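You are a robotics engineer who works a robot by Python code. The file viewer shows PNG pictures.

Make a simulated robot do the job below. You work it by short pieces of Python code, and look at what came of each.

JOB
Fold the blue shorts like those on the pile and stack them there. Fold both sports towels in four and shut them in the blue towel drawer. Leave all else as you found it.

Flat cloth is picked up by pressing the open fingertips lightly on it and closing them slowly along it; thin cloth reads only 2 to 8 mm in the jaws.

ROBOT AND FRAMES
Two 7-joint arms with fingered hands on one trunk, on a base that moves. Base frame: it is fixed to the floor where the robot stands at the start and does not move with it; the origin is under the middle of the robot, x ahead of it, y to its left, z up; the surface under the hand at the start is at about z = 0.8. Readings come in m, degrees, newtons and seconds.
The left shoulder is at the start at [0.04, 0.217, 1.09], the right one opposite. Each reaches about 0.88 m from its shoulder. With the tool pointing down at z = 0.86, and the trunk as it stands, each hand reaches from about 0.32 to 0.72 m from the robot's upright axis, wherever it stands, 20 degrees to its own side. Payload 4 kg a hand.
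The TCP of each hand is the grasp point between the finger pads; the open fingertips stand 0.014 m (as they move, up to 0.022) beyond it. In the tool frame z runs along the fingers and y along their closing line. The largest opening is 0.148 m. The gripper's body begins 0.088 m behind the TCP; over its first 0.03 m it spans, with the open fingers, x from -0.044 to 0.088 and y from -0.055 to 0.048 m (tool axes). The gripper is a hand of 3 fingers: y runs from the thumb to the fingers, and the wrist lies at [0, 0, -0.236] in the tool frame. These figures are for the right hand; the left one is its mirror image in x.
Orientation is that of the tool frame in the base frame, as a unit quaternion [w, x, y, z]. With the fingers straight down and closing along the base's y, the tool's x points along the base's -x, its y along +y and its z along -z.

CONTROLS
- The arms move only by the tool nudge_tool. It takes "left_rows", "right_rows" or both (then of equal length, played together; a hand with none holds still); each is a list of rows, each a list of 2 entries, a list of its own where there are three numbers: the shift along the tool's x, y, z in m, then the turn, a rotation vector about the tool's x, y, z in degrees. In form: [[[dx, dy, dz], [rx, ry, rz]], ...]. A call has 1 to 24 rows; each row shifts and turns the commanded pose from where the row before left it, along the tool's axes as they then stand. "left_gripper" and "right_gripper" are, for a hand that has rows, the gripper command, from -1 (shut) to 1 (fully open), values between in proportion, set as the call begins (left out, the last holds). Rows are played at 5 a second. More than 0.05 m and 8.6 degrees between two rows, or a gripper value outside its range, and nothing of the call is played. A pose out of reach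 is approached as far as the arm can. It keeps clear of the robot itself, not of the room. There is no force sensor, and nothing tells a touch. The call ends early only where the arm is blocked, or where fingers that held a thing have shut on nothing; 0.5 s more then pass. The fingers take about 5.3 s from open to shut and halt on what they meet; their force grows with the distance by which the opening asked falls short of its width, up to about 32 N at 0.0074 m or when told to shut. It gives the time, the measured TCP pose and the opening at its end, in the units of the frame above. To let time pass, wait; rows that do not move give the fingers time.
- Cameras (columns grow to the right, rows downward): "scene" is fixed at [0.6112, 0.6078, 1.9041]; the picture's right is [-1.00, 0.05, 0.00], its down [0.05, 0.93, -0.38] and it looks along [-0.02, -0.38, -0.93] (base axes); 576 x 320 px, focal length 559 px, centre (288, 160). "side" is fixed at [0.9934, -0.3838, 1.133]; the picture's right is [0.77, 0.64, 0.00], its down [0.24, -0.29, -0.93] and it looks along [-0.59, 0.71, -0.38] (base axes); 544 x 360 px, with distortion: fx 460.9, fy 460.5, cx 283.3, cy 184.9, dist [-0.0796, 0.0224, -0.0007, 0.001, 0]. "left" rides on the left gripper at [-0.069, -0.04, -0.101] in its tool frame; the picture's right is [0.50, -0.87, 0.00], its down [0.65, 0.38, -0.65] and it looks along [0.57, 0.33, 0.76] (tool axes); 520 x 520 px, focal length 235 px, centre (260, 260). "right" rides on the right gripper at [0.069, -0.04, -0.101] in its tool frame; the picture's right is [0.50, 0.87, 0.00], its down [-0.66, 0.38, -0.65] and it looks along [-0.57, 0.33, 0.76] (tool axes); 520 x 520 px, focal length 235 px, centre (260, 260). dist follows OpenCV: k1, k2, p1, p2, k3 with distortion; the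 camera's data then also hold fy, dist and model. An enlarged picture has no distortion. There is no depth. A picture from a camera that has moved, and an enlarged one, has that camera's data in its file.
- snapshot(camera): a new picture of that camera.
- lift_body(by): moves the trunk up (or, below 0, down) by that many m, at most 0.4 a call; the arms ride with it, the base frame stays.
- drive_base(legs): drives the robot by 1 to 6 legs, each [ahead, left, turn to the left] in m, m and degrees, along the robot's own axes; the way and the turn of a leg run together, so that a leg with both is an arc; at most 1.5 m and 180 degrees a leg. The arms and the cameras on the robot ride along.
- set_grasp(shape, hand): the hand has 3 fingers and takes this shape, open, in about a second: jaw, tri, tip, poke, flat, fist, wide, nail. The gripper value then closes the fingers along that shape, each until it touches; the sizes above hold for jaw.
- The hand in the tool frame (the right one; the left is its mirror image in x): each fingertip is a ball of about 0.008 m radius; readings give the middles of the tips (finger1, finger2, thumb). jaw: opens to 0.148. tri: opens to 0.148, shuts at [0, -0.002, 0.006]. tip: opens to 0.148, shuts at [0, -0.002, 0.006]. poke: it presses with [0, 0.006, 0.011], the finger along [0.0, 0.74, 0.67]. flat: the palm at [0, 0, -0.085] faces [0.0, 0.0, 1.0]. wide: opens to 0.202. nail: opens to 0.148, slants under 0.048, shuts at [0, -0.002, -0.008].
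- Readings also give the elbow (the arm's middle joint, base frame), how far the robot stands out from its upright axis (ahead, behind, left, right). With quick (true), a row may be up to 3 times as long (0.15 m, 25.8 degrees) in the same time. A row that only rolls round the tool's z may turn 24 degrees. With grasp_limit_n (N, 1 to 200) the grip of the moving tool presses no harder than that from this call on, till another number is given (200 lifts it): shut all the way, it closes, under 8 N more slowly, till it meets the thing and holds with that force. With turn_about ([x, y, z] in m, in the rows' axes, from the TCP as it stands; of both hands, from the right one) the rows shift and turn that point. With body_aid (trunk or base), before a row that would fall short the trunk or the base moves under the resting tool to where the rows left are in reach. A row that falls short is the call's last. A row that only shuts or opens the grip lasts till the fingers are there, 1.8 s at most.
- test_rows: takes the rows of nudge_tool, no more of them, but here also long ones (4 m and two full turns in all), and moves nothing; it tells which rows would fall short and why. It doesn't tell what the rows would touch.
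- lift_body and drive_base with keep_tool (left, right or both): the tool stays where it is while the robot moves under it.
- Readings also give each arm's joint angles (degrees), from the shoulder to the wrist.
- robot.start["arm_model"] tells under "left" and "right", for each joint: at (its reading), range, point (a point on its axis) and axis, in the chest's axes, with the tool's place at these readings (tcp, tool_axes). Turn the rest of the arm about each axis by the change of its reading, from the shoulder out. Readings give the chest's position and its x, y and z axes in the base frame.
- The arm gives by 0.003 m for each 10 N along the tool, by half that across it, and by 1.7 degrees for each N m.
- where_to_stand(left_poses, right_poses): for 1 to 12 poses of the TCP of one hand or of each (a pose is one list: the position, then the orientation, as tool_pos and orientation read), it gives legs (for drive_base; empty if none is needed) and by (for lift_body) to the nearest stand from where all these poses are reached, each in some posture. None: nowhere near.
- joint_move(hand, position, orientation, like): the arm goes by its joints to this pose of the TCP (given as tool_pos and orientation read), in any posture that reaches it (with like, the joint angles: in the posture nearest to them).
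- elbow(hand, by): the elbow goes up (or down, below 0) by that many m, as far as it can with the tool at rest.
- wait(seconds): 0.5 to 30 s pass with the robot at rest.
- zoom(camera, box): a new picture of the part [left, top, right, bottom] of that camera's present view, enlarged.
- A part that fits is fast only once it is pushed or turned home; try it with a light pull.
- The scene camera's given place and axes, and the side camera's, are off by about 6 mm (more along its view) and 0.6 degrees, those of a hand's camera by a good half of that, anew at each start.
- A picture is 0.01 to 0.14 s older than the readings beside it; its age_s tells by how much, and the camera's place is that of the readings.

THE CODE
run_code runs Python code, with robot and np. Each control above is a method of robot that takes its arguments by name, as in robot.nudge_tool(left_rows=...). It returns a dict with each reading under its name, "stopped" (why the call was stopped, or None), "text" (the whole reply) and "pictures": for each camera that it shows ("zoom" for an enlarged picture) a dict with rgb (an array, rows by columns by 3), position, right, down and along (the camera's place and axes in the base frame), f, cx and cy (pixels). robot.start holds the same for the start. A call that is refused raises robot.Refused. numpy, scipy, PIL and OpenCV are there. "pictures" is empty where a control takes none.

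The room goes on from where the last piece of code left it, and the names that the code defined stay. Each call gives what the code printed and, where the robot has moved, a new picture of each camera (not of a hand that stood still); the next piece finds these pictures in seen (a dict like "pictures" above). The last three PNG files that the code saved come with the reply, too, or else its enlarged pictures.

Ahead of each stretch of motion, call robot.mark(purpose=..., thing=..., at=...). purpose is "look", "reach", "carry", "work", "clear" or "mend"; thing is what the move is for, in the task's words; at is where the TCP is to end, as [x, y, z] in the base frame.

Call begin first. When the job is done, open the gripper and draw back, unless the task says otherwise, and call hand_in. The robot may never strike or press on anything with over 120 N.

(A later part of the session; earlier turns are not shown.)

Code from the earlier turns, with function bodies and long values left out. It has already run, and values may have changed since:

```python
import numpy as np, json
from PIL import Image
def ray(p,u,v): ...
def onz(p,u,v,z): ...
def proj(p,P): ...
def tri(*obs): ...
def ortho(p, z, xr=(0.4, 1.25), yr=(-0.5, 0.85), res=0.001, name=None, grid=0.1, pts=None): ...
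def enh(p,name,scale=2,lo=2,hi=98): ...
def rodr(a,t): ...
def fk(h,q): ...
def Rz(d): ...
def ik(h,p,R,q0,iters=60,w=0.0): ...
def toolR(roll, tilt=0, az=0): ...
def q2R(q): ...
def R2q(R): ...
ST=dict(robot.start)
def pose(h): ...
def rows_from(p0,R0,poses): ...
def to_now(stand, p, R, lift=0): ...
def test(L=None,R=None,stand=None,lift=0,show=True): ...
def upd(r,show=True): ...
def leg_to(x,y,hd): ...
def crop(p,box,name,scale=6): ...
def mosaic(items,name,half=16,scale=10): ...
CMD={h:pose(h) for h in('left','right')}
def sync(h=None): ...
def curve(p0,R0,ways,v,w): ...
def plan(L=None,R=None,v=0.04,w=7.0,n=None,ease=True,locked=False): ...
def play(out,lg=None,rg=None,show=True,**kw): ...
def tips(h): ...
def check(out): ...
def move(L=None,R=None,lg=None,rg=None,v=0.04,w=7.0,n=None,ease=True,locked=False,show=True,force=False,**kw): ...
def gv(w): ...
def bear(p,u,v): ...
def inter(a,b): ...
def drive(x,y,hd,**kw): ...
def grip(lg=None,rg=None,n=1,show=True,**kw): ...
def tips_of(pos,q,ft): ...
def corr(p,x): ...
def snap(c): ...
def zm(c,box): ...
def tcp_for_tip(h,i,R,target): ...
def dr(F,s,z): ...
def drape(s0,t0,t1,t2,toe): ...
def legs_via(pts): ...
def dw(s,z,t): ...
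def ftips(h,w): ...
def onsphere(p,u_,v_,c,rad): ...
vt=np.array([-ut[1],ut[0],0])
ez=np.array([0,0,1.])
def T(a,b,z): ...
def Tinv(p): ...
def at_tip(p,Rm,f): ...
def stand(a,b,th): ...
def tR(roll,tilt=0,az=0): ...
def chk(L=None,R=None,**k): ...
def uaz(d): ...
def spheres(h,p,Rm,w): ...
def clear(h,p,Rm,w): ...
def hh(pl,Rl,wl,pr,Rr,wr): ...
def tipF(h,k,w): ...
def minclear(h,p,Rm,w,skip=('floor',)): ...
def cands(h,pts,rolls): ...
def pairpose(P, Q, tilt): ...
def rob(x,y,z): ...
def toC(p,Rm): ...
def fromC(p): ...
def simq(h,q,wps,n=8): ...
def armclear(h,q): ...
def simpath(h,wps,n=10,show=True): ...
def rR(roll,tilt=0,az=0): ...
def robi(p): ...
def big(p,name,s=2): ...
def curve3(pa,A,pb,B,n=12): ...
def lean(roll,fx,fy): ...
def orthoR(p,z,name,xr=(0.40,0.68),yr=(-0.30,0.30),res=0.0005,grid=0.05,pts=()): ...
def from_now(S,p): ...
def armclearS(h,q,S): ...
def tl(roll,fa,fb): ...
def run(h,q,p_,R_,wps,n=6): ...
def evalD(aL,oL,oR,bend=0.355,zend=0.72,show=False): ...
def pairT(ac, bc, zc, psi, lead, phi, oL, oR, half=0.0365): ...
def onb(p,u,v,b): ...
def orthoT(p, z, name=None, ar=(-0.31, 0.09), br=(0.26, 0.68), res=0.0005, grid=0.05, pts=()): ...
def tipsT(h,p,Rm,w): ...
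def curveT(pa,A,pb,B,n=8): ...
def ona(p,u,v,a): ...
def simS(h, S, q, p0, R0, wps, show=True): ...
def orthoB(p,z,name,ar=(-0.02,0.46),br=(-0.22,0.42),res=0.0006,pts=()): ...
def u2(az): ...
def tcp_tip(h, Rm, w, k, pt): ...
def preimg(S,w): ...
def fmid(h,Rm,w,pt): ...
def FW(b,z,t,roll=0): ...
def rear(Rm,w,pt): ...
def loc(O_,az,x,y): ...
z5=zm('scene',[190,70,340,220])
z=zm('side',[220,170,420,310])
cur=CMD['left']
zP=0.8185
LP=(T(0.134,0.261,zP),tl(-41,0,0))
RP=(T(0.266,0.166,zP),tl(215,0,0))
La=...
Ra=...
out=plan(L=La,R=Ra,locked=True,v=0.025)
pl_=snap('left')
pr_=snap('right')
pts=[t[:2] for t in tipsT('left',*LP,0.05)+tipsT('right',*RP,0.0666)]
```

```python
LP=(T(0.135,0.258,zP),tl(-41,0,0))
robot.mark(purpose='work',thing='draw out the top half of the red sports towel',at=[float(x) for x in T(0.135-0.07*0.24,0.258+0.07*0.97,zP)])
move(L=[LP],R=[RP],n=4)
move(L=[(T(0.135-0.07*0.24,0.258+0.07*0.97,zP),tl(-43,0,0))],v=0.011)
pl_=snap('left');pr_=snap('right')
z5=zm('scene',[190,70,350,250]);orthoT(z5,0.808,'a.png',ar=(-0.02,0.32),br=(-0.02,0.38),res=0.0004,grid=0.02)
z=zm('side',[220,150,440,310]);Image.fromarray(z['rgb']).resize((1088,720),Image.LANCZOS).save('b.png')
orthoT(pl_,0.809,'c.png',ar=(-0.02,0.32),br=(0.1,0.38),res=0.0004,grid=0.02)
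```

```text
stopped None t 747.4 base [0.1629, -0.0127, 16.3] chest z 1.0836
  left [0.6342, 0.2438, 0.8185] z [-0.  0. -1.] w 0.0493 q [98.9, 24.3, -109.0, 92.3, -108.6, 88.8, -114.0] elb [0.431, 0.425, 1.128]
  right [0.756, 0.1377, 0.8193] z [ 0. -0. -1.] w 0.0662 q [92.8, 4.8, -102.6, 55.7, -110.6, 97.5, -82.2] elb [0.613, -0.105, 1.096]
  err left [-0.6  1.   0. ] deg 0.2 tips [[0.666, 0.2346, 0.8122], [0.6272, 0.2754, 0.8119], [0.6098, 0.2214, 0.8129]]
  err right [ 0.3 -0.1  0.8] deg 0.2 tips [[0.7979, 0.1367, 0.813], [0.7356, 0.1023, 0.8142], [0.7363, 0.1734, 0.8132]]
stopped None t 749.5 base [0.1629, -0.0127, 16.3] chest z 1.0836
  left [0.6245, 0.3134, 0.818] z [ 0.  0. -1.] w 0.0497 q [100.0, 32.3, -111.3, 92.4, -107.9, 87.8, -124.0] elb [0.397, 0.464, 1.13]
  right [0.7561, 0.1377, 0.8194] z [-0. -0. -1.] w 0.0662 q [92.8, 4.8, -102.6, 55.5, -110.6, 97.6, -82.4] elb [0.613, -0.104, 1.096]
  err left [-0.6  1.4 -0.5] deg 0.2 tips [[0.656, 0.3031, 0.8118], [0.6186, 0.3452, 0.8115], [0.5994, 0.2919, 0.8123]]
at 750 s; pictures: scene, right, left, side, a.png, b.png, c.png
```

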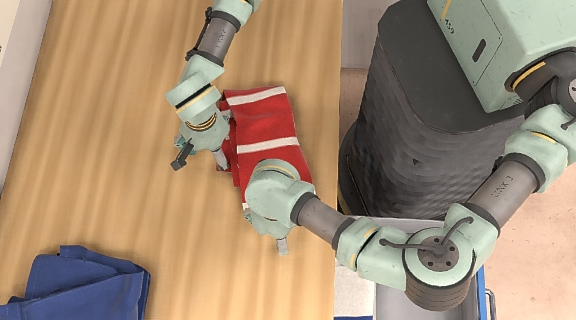

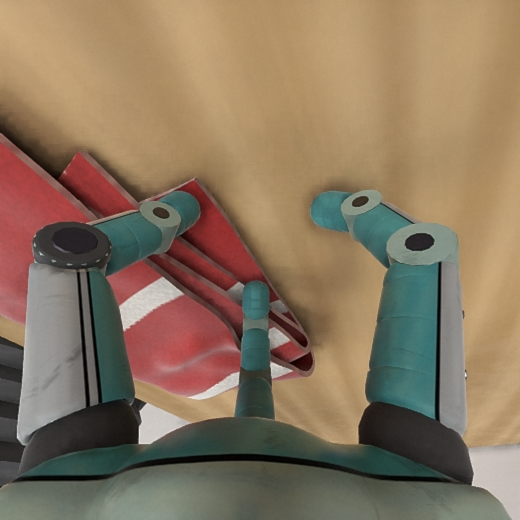

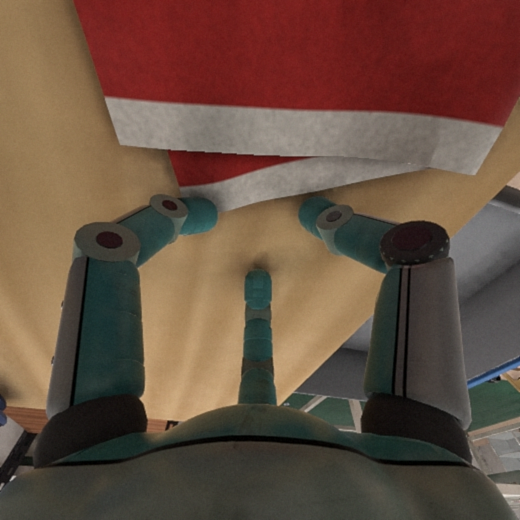

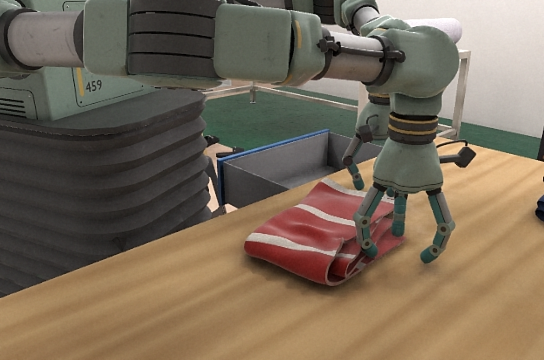

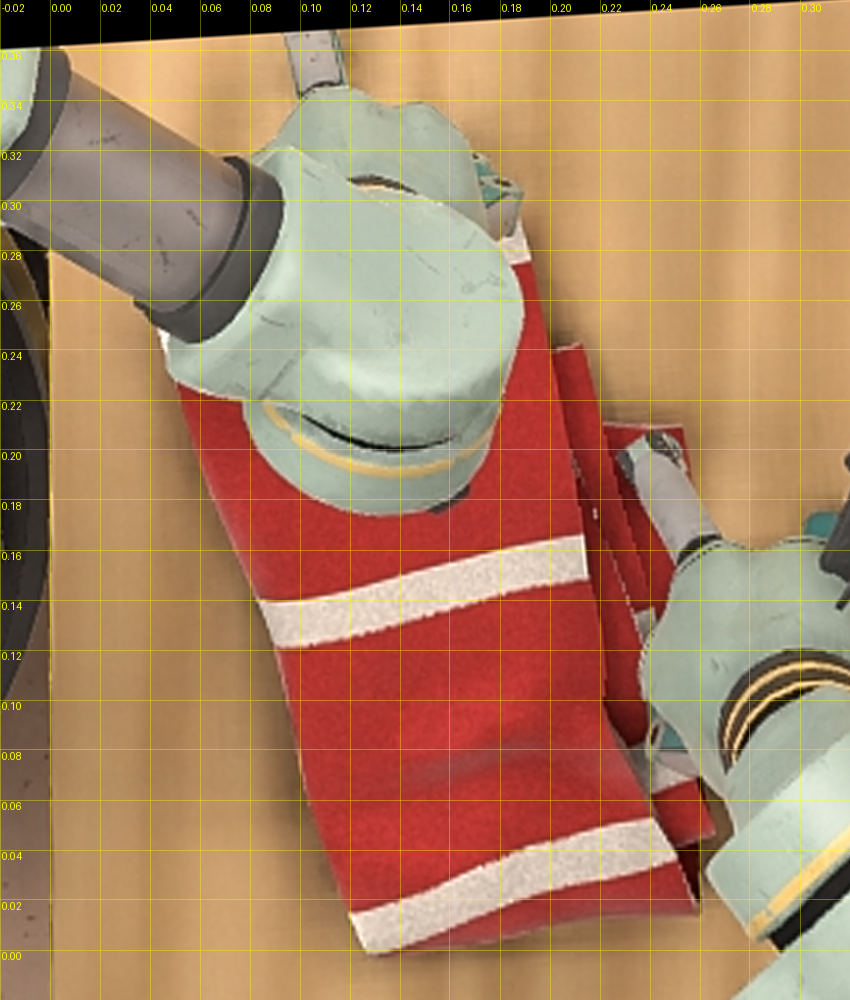

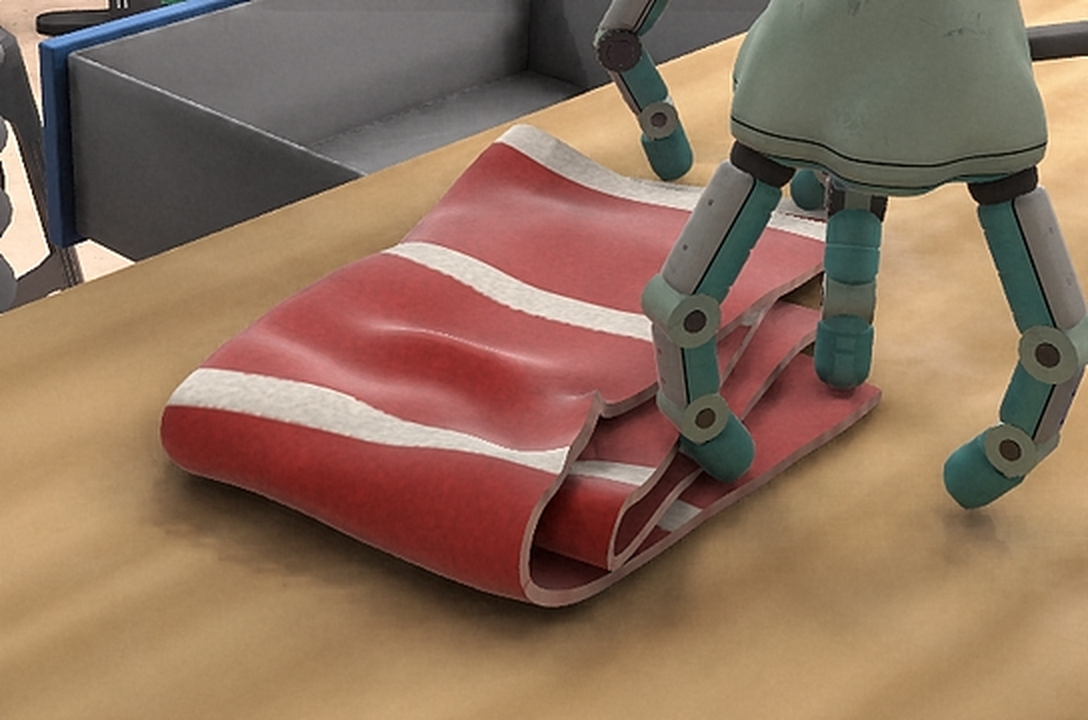

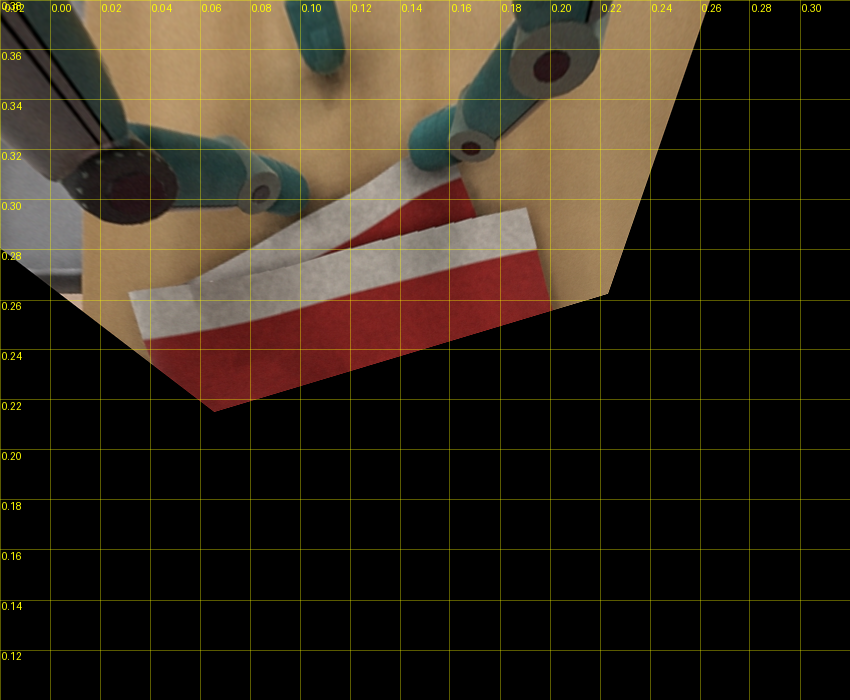

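```python
E=np.array([0.116,0.274]);ai=-75
G0=E+0.0095*u2(ai)[:2];G1=G0+0.028*u2(ai)[:2]
Rg=tR(135,5,ai)
cl=CMD['left'];cr=CMD['right']
La=[(cl[0]+0.03*ez+0.003*vt,cl[1]),(T(0.09,0.40,0.90),tl(-35,0,0)),(T(0.06,0.47,0.94),tl(-28,3,0)),(T(0.055,0.48,0.945),tl(-28,3,0))]
Ra=[(cr[0]+0.03*ez,tl(212,0,0)),(T(0.225,0.195,0.878),tl(185,0,-1)),(T(0.145,0.25,0.878),tl(145,1,-4)),(T(*G0,0.85),Rg)]
out=plan(L=La,R=Ra,locked=True,v=0.025)
print(len(out['left']),check(out),min(hh(pl,Rl,0.05,pr,Rr,0.07) for (pl,Rl),(pr,Rr) in zip(out['left'],out['right'])),simpath('left',La))
unf=[(T(0.132,0.222,0.87),tR(135,4,ai)),(T(0.155,0.13,0.965),tR(135,5,99)),(T(0.185,0.0,1.01),tR(136,20,99)),(T(0.215,-0.13,0.95),tR(137,33,99)),(T(0.235,-0.235,0.865),tR(138,40,99)),(T(0.24,-0.262,0.845),tR(138,40,99))]
print(simpath('right',Ra+[(T(*G0,0.8185),Rg),(T(*G1,0.821),Rg)]+unf))
```

```text
left [103.0, 32.0, -111.0, 91.0, -106.0, 91.0, -127.0] 0.0001 elbow [-0.125, 0.452, 1.146]
   left [110.0, 41.0, -113.0, 90.0, -104.0, 97.0, -132.0] 0.0002 elbow [-0.175, 0.479, 1.173]
   left [116.0, 49.0, -115.0, 88.0, -105.0, 100.0, -136.0] 0.0002 elbow [-0.23, 0.501, 1.186]
   left [117.0, 50.0, -115.0, 87.0, -105.0, 101.0, -138.0] 0.0 elbow [-0.236, 0.503, 1.188]
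  min clear {'table': 0.198, 'front': 0.305, 'near': 0.238, 'far': 0.344, 'wall': 0.821}
14 True (0.047, 'cam', 'wrist') 0.198
   right [95.0, 4.0, -102.0, 54.0, -110.0, 100.0, -82.0] 0.0 elbow [0.148, -0.086, 1.11]
   right [98.0, 1.0, -100.0, 57.0, -112.0, 105.0, -51.0] 0.0001 elbow [0.137, -0.066, 1.127]
   right [97.0, -10.0, -97.0, 57.0, -117.0, 111.0, -3.0] 0.0001 elbow [0.103, -0.01, 1.122]
   right [94.0, -13.0, -97.0, 57.0, -120.0, 110.0, 11.0] 0.0002 elbow [0.092, 0.007, 1.102]
   right [90.0, -13.0, -98.0, 57.0, -121.0, 108.0, 13.0] 0.0 elbow [0.092, 0.007, 1.081]
   right [91.0, -8.0, -97.0, 65.0, -122.0, 108.0, 15.0] 0.0002 elbow [0.113, -0.02, 1.084]
   right [96.0, -4.0, -95.0, 70.0, -120.0, 111.0, 15.0] 0.0001 elbow [0.125, -0.041, 1.116]
   right [102.0, 17.0, -86.0, 91.0, -115.0, 112.0, 16.0] 0.0002 elbow [0.165, -0.167, 1.16]
   right [100.0, 44.0, -75.0, 106.0, -107.0, 107.0, 8.0] 0.0 elbow [0.156, -0.34, 1.138]
   right [84.0, 70.0, -70.0, 109.0, -95.0, 93.0, -13.0] 0.0 elbow [0.08, -0.478, 1.078]
   right [69.0, 82.0, -73.0, 97.0, -80.0, 82.0, -42.0] 0.0001 elbow [0.02, -0.529, 1.064]
   right [67.0, 83.0, -75.0, 93.0, -78.0, 82.0, -49.0] 0.0002 elbow [0.015, -0.533, 1.062]
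  min clear {'table': 0.166, 'front': 0.425, 'near': 0.23, 'far': 0.405, 'wall': -0.046}
-0.046
at 750 s; pictures: scene, side
```

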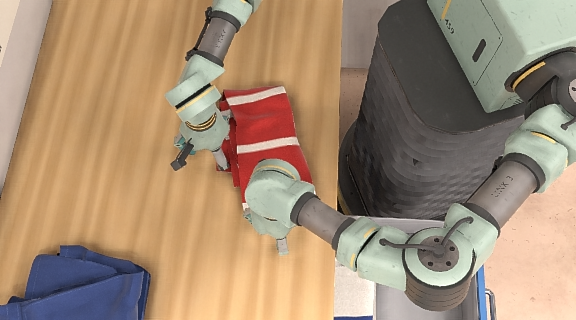

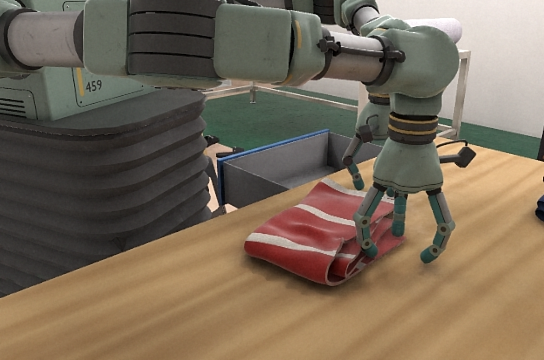

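```python
base=Ra+[(T(*G0,0.8185),Rg),(T(*G1,0.821),Rg),(T(0.132,0.222,0.87),tR(135,4,ai)),(T(0.155,0.13,0.965),tR(135,0,99))]
for (a_,b_,fa,fb) in ((0.24,-0.26,0,0),(0.24,-0.26,0,12),(0.24,-0.26,-12,12),(0.28,-0.25,0,12),(0.28,-0.25,-10,20),(0.32,-0.23,-8,20),(0.32,-0.23,0,10)):
    wp=base+[(T(0.195,0.0,1.01),tl(136,fa/2,fb/2)),(T(a_-0.03,b_+0.13,0.95),tl(137,fa*0.8,fb*0.8)),(T(a_,b_,0.845),tl(138,fa,fb))]
    Q,em=run('right',np.array(ST['right_joint angles']),*CMD['right'],wp)
    print(a_,b_,fa,fb,Q[-1].round(0),round(em,4),[ (round(float(armclear('right',q)[0]['wall']),3)) for q in Q[-2:]],armclear('right',Q[-1])[1])
```

```text
0.24 -0.26 0 0 [  99.   71. -102.  109. -121.  103.  -21.] 0.0003 [0.091, 0.003] [ 0.074 -0.484  1.101]
0.24 -0.26 0 12 [  91.   77.  -93.  107. -111.   94.  -25.] 0.0003 [0.06, -0.023] [ 0.046 -0.51   1.084]
0.24 -0.26 -12 12 [  92.   72.  -95.   95. -106.  105.  -37.] 0.0003 [0.073, 0.002] [ 0.073 -0.485  1.086]
0.28 -0.25 0 12 [  91.   72.  -93.   98. -110.   95.  -29.] 0.0003 [0.081, 0.001] [ 0.072 -0.486  1.085]
0.28 -0.25 -10 20 [  87.   70.  -89.   85. -100.  101.  -43.] 0.0003 [0.076, 0.011] [ 0.082 -0.476  1.075]
0.32 -0.23 -8 20 [  87.   63.  -89.   76. -101.  100.  -46.] 0.0003 [0.108, 0.042] [ 0.107 -0.445  1.074]
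0.32 -0.23 0 10 [  92.   64.  -94.   87. -111.   96.  -32.] 0.0003 [0.119, 0.038] [ 0.104 -0.449  1.088]
at 750 s; pictures: none, as the robot has not moved
```

```python
robot.mark(purpose='reach',thing='band end of the red sports towel',at=[float(x) for x in T(*G0,0.8185)])
o1={h:v[:3] for h,v in out.items()};o2={h:v[3:] for h,v in out.items()}
print([round(float(p[2]),3) for p,_ in out['right']])
play(o1,show=False);play(o2,lg=gv(0.062),rg=gv(0.071))
pr_=snap('right')
pts=[t[:2] for t in tipsT('right',T(*G0,0.8185),Rg,0.071)]
orthoT(pr_,0.812,'a.png',ar=(0.0,0.30),br=(0.12,0.36),res=0.0003,grid=0.02,pts=pts)
z5=zm('scene',[190,70,350,250]);orthoT(z5,0.812,'b.png',ar=(0.0,0.30),br=(0.12,0.36),res=0.0003,grid=0.02,pts=pts)
Image.fromarray(pr_['rgb']).resize((1040,1040),Image.LANCZOS).save('c.png')
```

```text
[0.833, 0.851, 0.863, 0.871, 0.877, 0.878, 0.878, 0.878, 0.878, 0.878, 0.878, 0.877, 0.861, 0.85]
stopped None t 753.5 base [0.1629, -0.0127, 16.3] chest z 1.0842
  left [0.5778, 0.4738, 0.9447] z [ 0.05 -0.01 -1.  ] w 0.0616 q [117.0, 50.0, -115.1, 87.8, -104.8, 101.2, -138.2] elb [0.287, 0.526, 1.19]
  right [0.619, 0.252, 0.8504] z [ 0.02 -0.09 -1.  ] w 0.0706 q [93.7, -12.0, -96.0, 59.4, -120.9, 110.7, 12.6] elb [0.568, -0.007, 1.105]
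  err left [-0.2  2.  -0.3] deg 0.2 tips [[0.6168, 0.4719, 0.9406], [0.5605, 0.5082, 0.9376], [0.5561, 0.4412, 0.9377]]
  err right [-0.1  0.8  0.4] deg 0.4 tips [[0.6246, 0.2093, 0.8476], [0.5792, 0.2668, 0.842], [0.6521, 0.2792, 0.8429]]
at 754 s; pictures: scene, right, left, side, a.png, b.png, c.png
```

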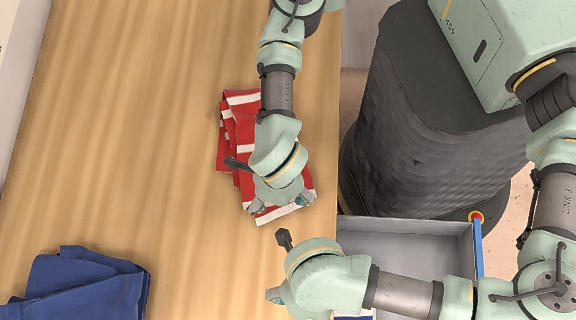

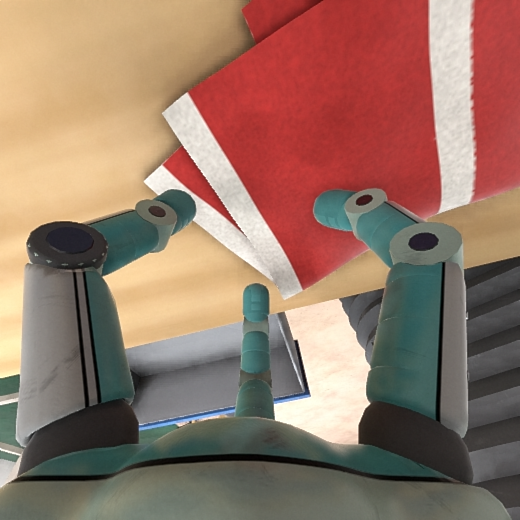

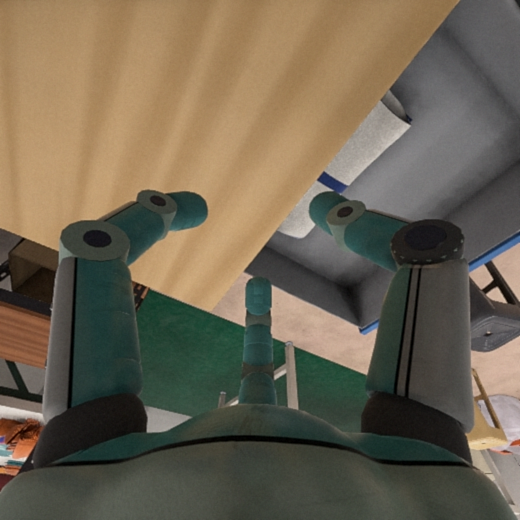

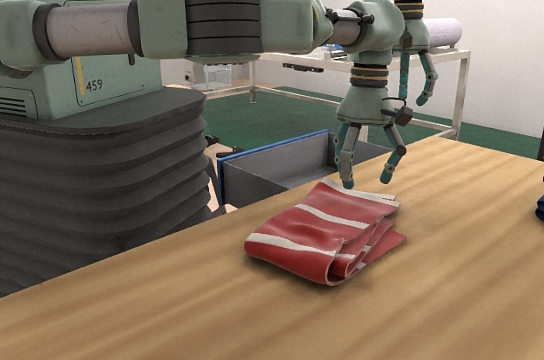

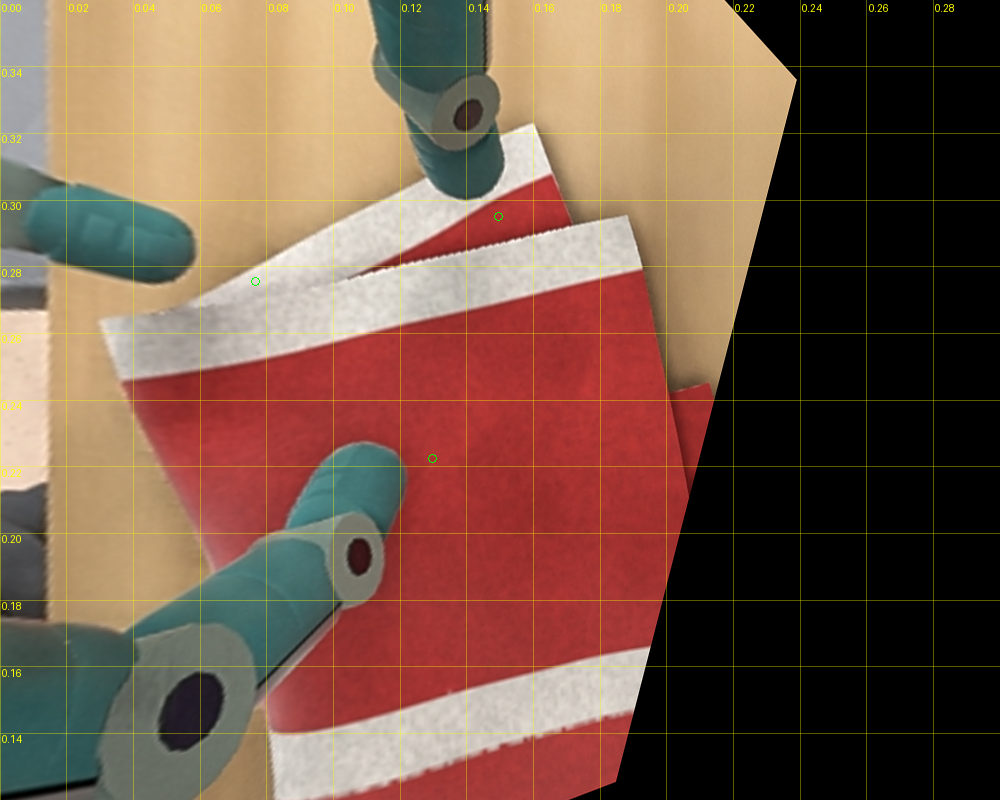

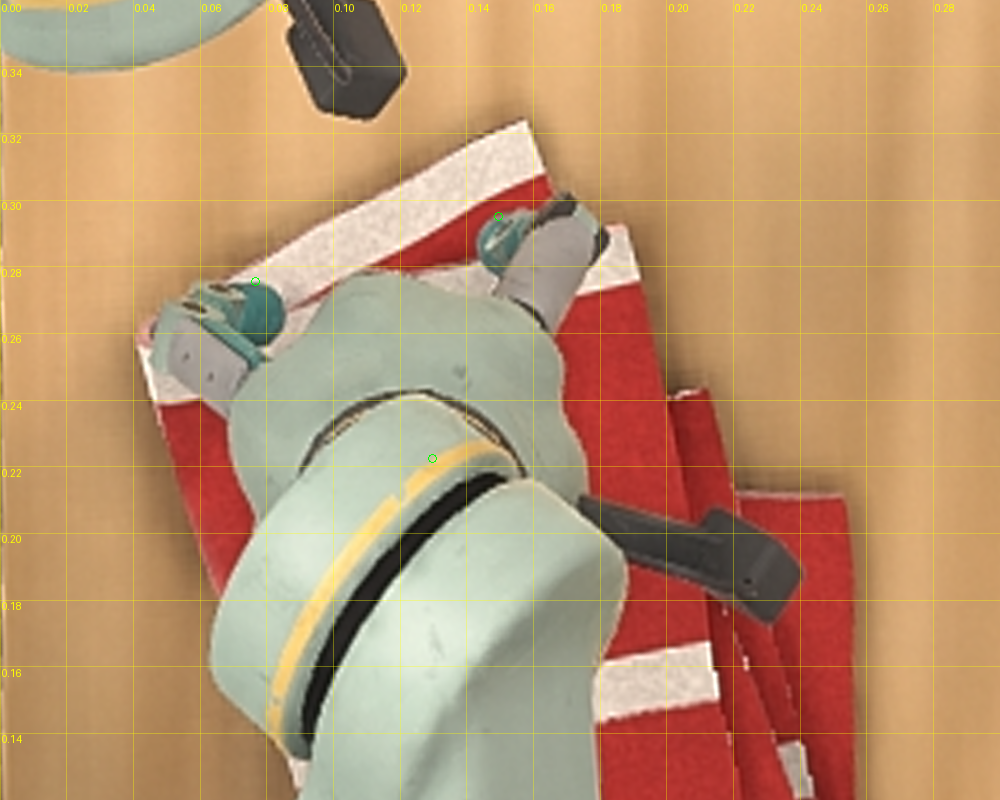

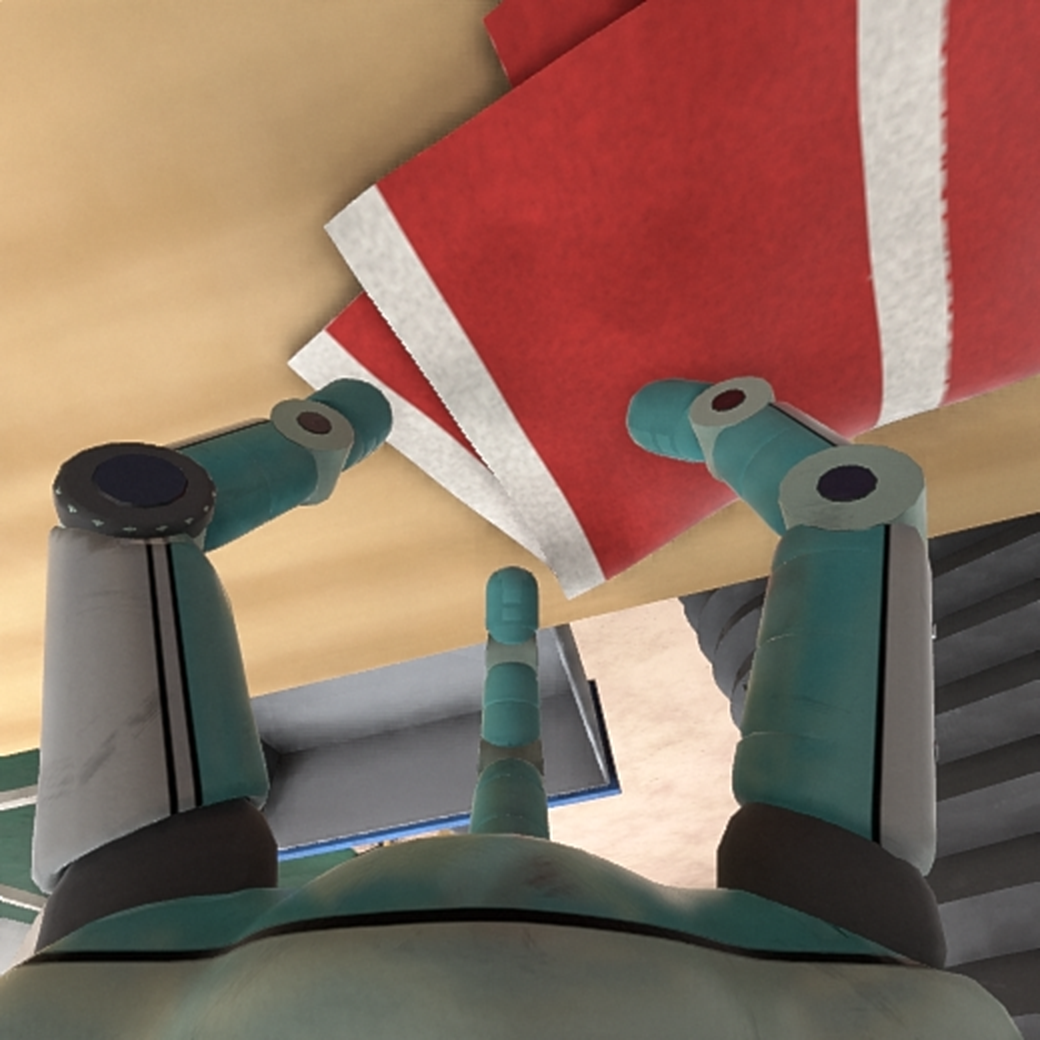

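```python
G0=np.array([0.1175,0.268]);G1=G0+0.024*u2(ai)[:2]
move(R=[(T(*G0,0.8185),Rg)],n=4,show=False)
robot.mark(purpose='work',thing='pinch the band end of the red sports towel',at=[float(x) for x in T(*G1,0.821)])
move(R=[(T(*G1,0.821),Rg)],rg=-0.97,n=11,ease=False,grasp_limit_n=20,show=False)
grip(rg=-0.97,n=3)
robot.mark(purpose='work',thing='unfold the red sports towel',at=[float(x) for x in T(0.21,-0.09,0.975)])
move(R=[(T(0.127,0.238,0.85),Rg),(T(0.138,0.20,0.90),tR(135,3,ai))],v=0.016)
z=zm('side',[220,120,440,310]);Image.fromarray(z['rgb']).resize((1088,720),Image.LANCZOS).save('b.png')
pr_=snap('right');Image.fromarray(pr_['rgb']).resize((1040,1040),Image.LANCZOS).save('c.png')
```

```text
stopped None t 758.1 base [0.1629, -0.0127, 16.3] chest z 1.0843
  left [0.5777, 0.4737, 0.9446] z [ 0.05 -0.01 -1.  ] w 0.0616 q [117.0, 50.0, -115.2, 87.7, -104.8, 101.2, -138.3] elb [0.288, 0.526, 1.19]
  right [0.6224, 0.2317, 0.8217] z [ 0.02 -0.09 -1.  ] w 0.0047 q [90.9, -8.4, -97.0, 64.6, -121.9, 107.9, 15.7] elb [0.581, -0.027, 1.0871]
  tips right [[0.0153, 0.0092, 0.0059], [-0.0121, 0.0099, 0.007], [0.0002, -0.0071, 0.0053]] err [0.2 0.9 0.7]
stopped None t 760.0 base [0.1629, -0.0127, 16.3] chest z 1.0819
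  left [0.5779, 0.4739, 0.9446] z [ 0.05 -0.01 -1.  ] w 0.0616 q [117.3, 50.0, -115.2, 87.6, -104.7, 101.5, -138.5] elb [0.287, 0.526, 1.188]
  right [0.6317, 0.1856, 0.8995] z [ 0.01 -0.05 -1.  ] w 0.0047 q [98.4, 1.4, -92.5, 76.7, -119.0, 113.1, 15.1] elb [0.603, -0.084, 1.135]
  err right [-0.1  0.8 -0.5] deg 0.2 tips [[0.6339, 0.1689, 0.8944], [0.6164, 0.1883, 0.8922], [0.6372, 0.1889, 0.8932]]
at 760 s; pictures: scene, right, side, b.png, c.png
```

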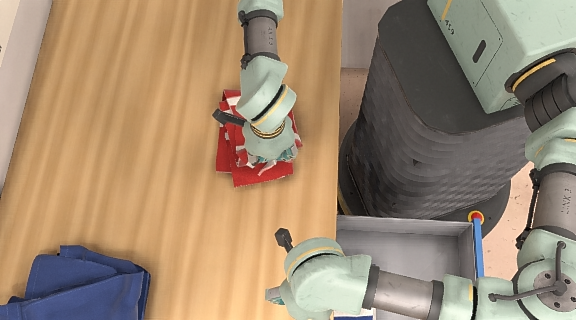

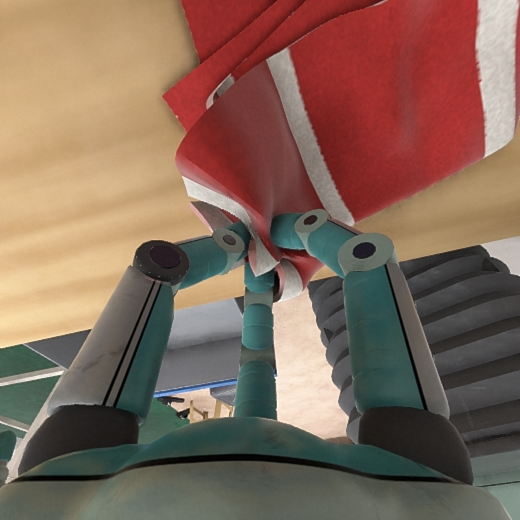

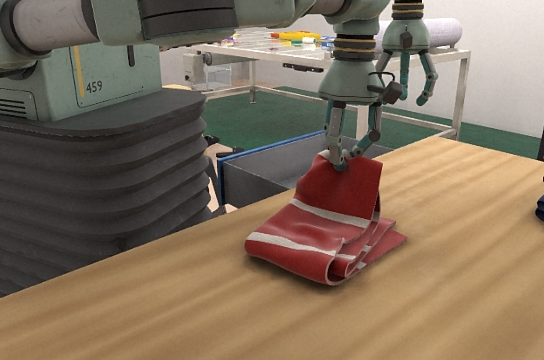

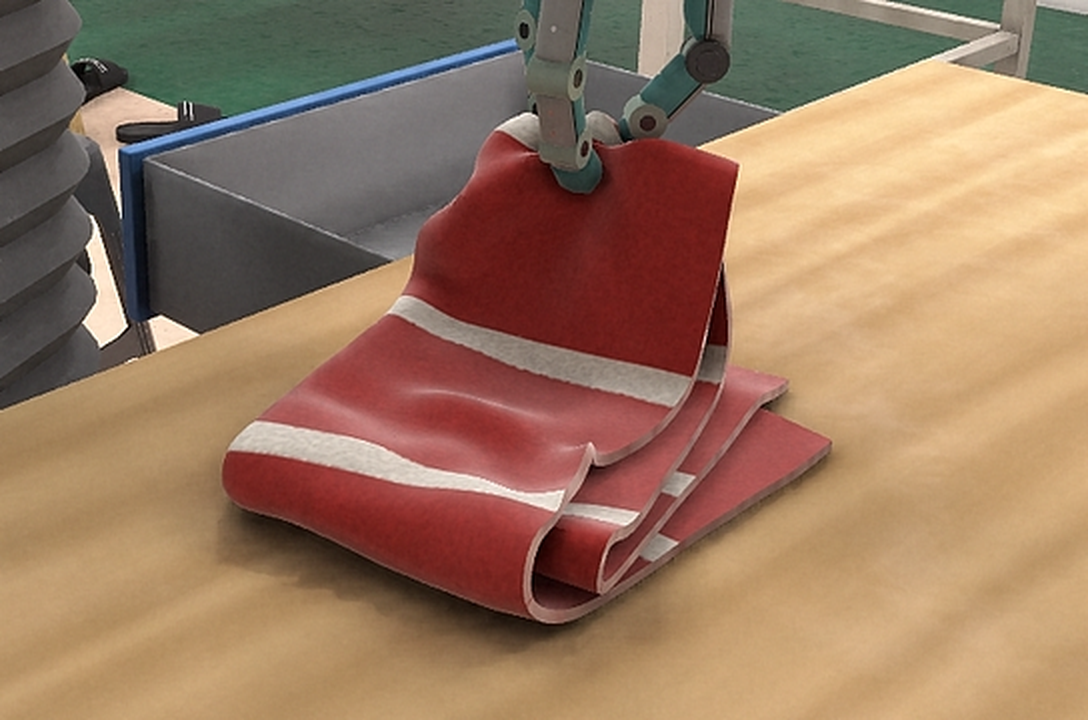

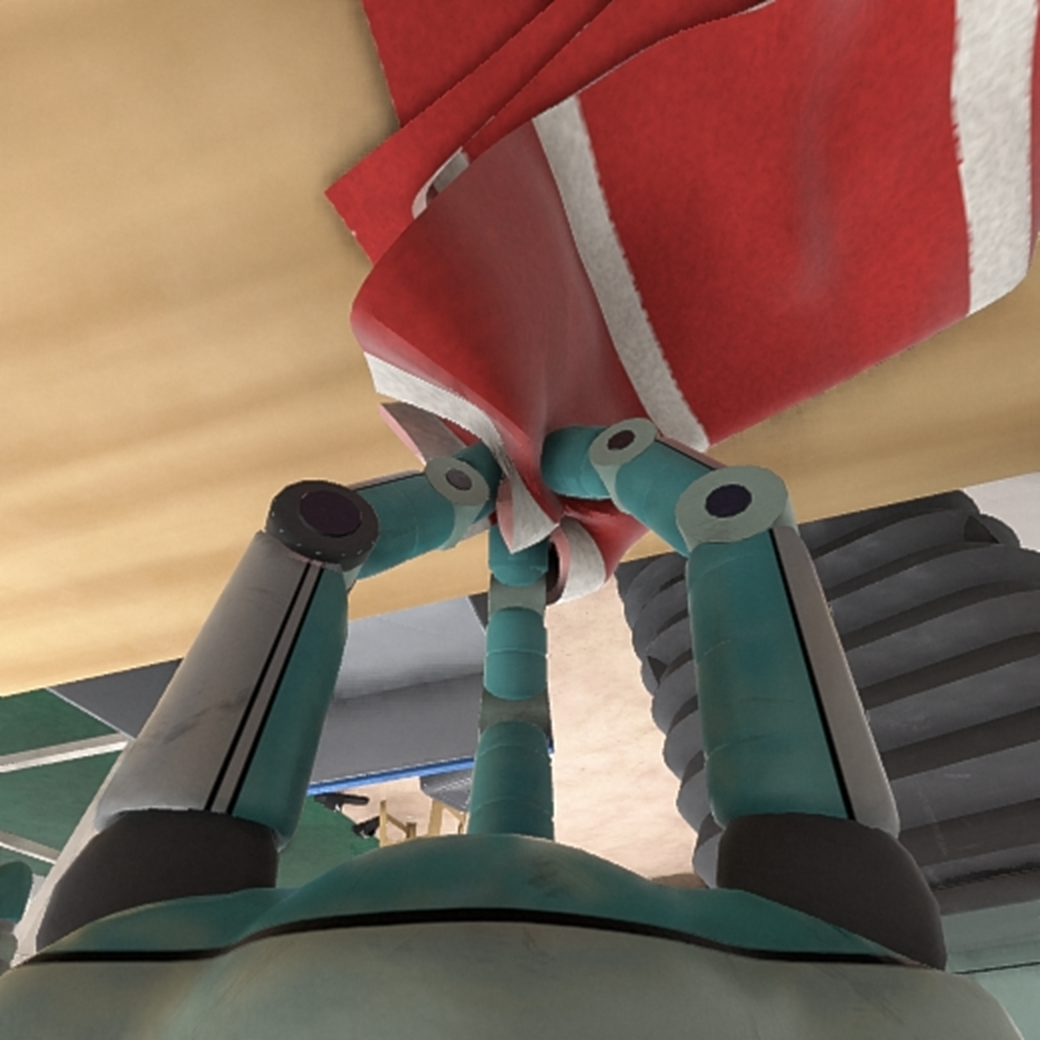

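```python
Ra=[(T(0.16,0.12,0.975),tl(135,0,0)),(T(0.185,0.0,1.015),tl(136,0,4)),(T(0.205,-0.085,0.99),tl(137,0,8)),(T(0.212,-0.125,0.955),tl(137,0,10))]
La=[(T(0.07,0.46,0.945),tl(-28,3,0)),(T(0.14,0.37,0.935),tl(-25,2,0)),(T(0.22,0.25,0.90),tl(-22,1,0)),(T(0.25,0.185,0.865),tl(-20,0,0))]
out=plan(L=La,R=Ra,locked=True,v=0.024)
print(len(out['left']),check(out),min(hh(pl,Rl,0.062,pr,Rr,0.005) for (pl,Rl),(pr,Rr) in zip(out['left'],out['right'])),simpath('left',La),simpath('right',Ra))
play(out)
z=zm('side',[120,100,440,340]);Image.fromarray(z['rgb']).resize((1088,720),Image.LANCZOS).save('b.png')
pl_=snap('left');orthoT(pl_,0.808,'a.png',ar=(0.04,0.34),br=(0.0,0.30),res=0.0003,grid=0.02)
z5=zm('scene',[170,0,350,230]);orthoB(z5,0.808,'c.png')
```

```text
left [116.0, 47.0, -114.0, 87.0, -104.0, 101.0, -136.0] 0.0 elbow [-0.219, 0.496, 1.189]
   left [111.0, 32.0, -110.0, 81.0, -103.0, 99.0, -123.0] 0.0003 elbow [-0.136, 0.448, 1.187]
   left [104.0, 12.0, -108.0, 64.0, -102.0, 99.0, -115.0] 0.0001 elbow [-0.044, 0.351, 1.16]
   left [99.0, 0.0, -108.0, 52.0, -102.0, 98.0, -113.0] 0.0001 elbow [-0.009, 0.285, 1.131]
  min clear {'table': 0.241, 'front': 0.329, 'near': 0.296, 'far': 0.376, 'wall': 0.68}
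   right [105.0, 15.0, -89.0, 88.0, -115.0, 117.0, 11.0] 0.0002 elbow [0.158, -0.157, 1.177]
   right [110.0, 35.0, -87.0, 101.0, -112.0, 119.0, 4.0] 0.0 elbow [0.156, -0.288, 1.19]
   right [107.0, 51.0, -87.0, 108.0, -112.0, 115.0, -4.0] 0.0002 elbow [0.135, -0.38, 1.159]
   right [103.0, 59.0, -87.0, 111.0, -112.0, 110.0, -7.0] 0.0001 elbow [0.117, -0.423, 1.132]
  min clear {'table': 0.264, 'front': 0.503, 'near': 0.329, 'far': 0.527, 'wall': 0.064}
21 True (0.144, 'cam', 'palm') 0.241 0.064
stopped None t 765.5 base [0.1629, -0.0127, 16.3] chest z 1.0819
  left [0.7414, 0.1591, 0.8646] z [ 0.  0. -1.] w 0.0616 q [99.7, 1.2, -107.8, 54.9, -101.7, 97.7, -111.5] elb [0.492, 0.291, 1.135]
  right [0.6716, -0.1455, 0.955] z [ 0.02  0.17 -0.98] w 0.0043 q [104.4, 59.1, -88.6, 112.4, -111.1, 109.5, -5.3] elb [0.545, -0.434, 1.137]
  err left [-0.3  0.8 -0.4] deg 0.0 tips [[0.78, 0.1626, 0.8586], [0.7192, 0.1908, 0.8587], [0.7241, 0.1238, 0.8584]]
  err right [-0.4  0.6  0. ] deg 0.1 tips [[0.6742, -0.1593, 0.9476], [0.658, -0.1419, 0.948], [0.6771, -0.1407, 0.9496]]
at 766 s; pictures: scene, right, left, side, b.png, a.png, c.png
```

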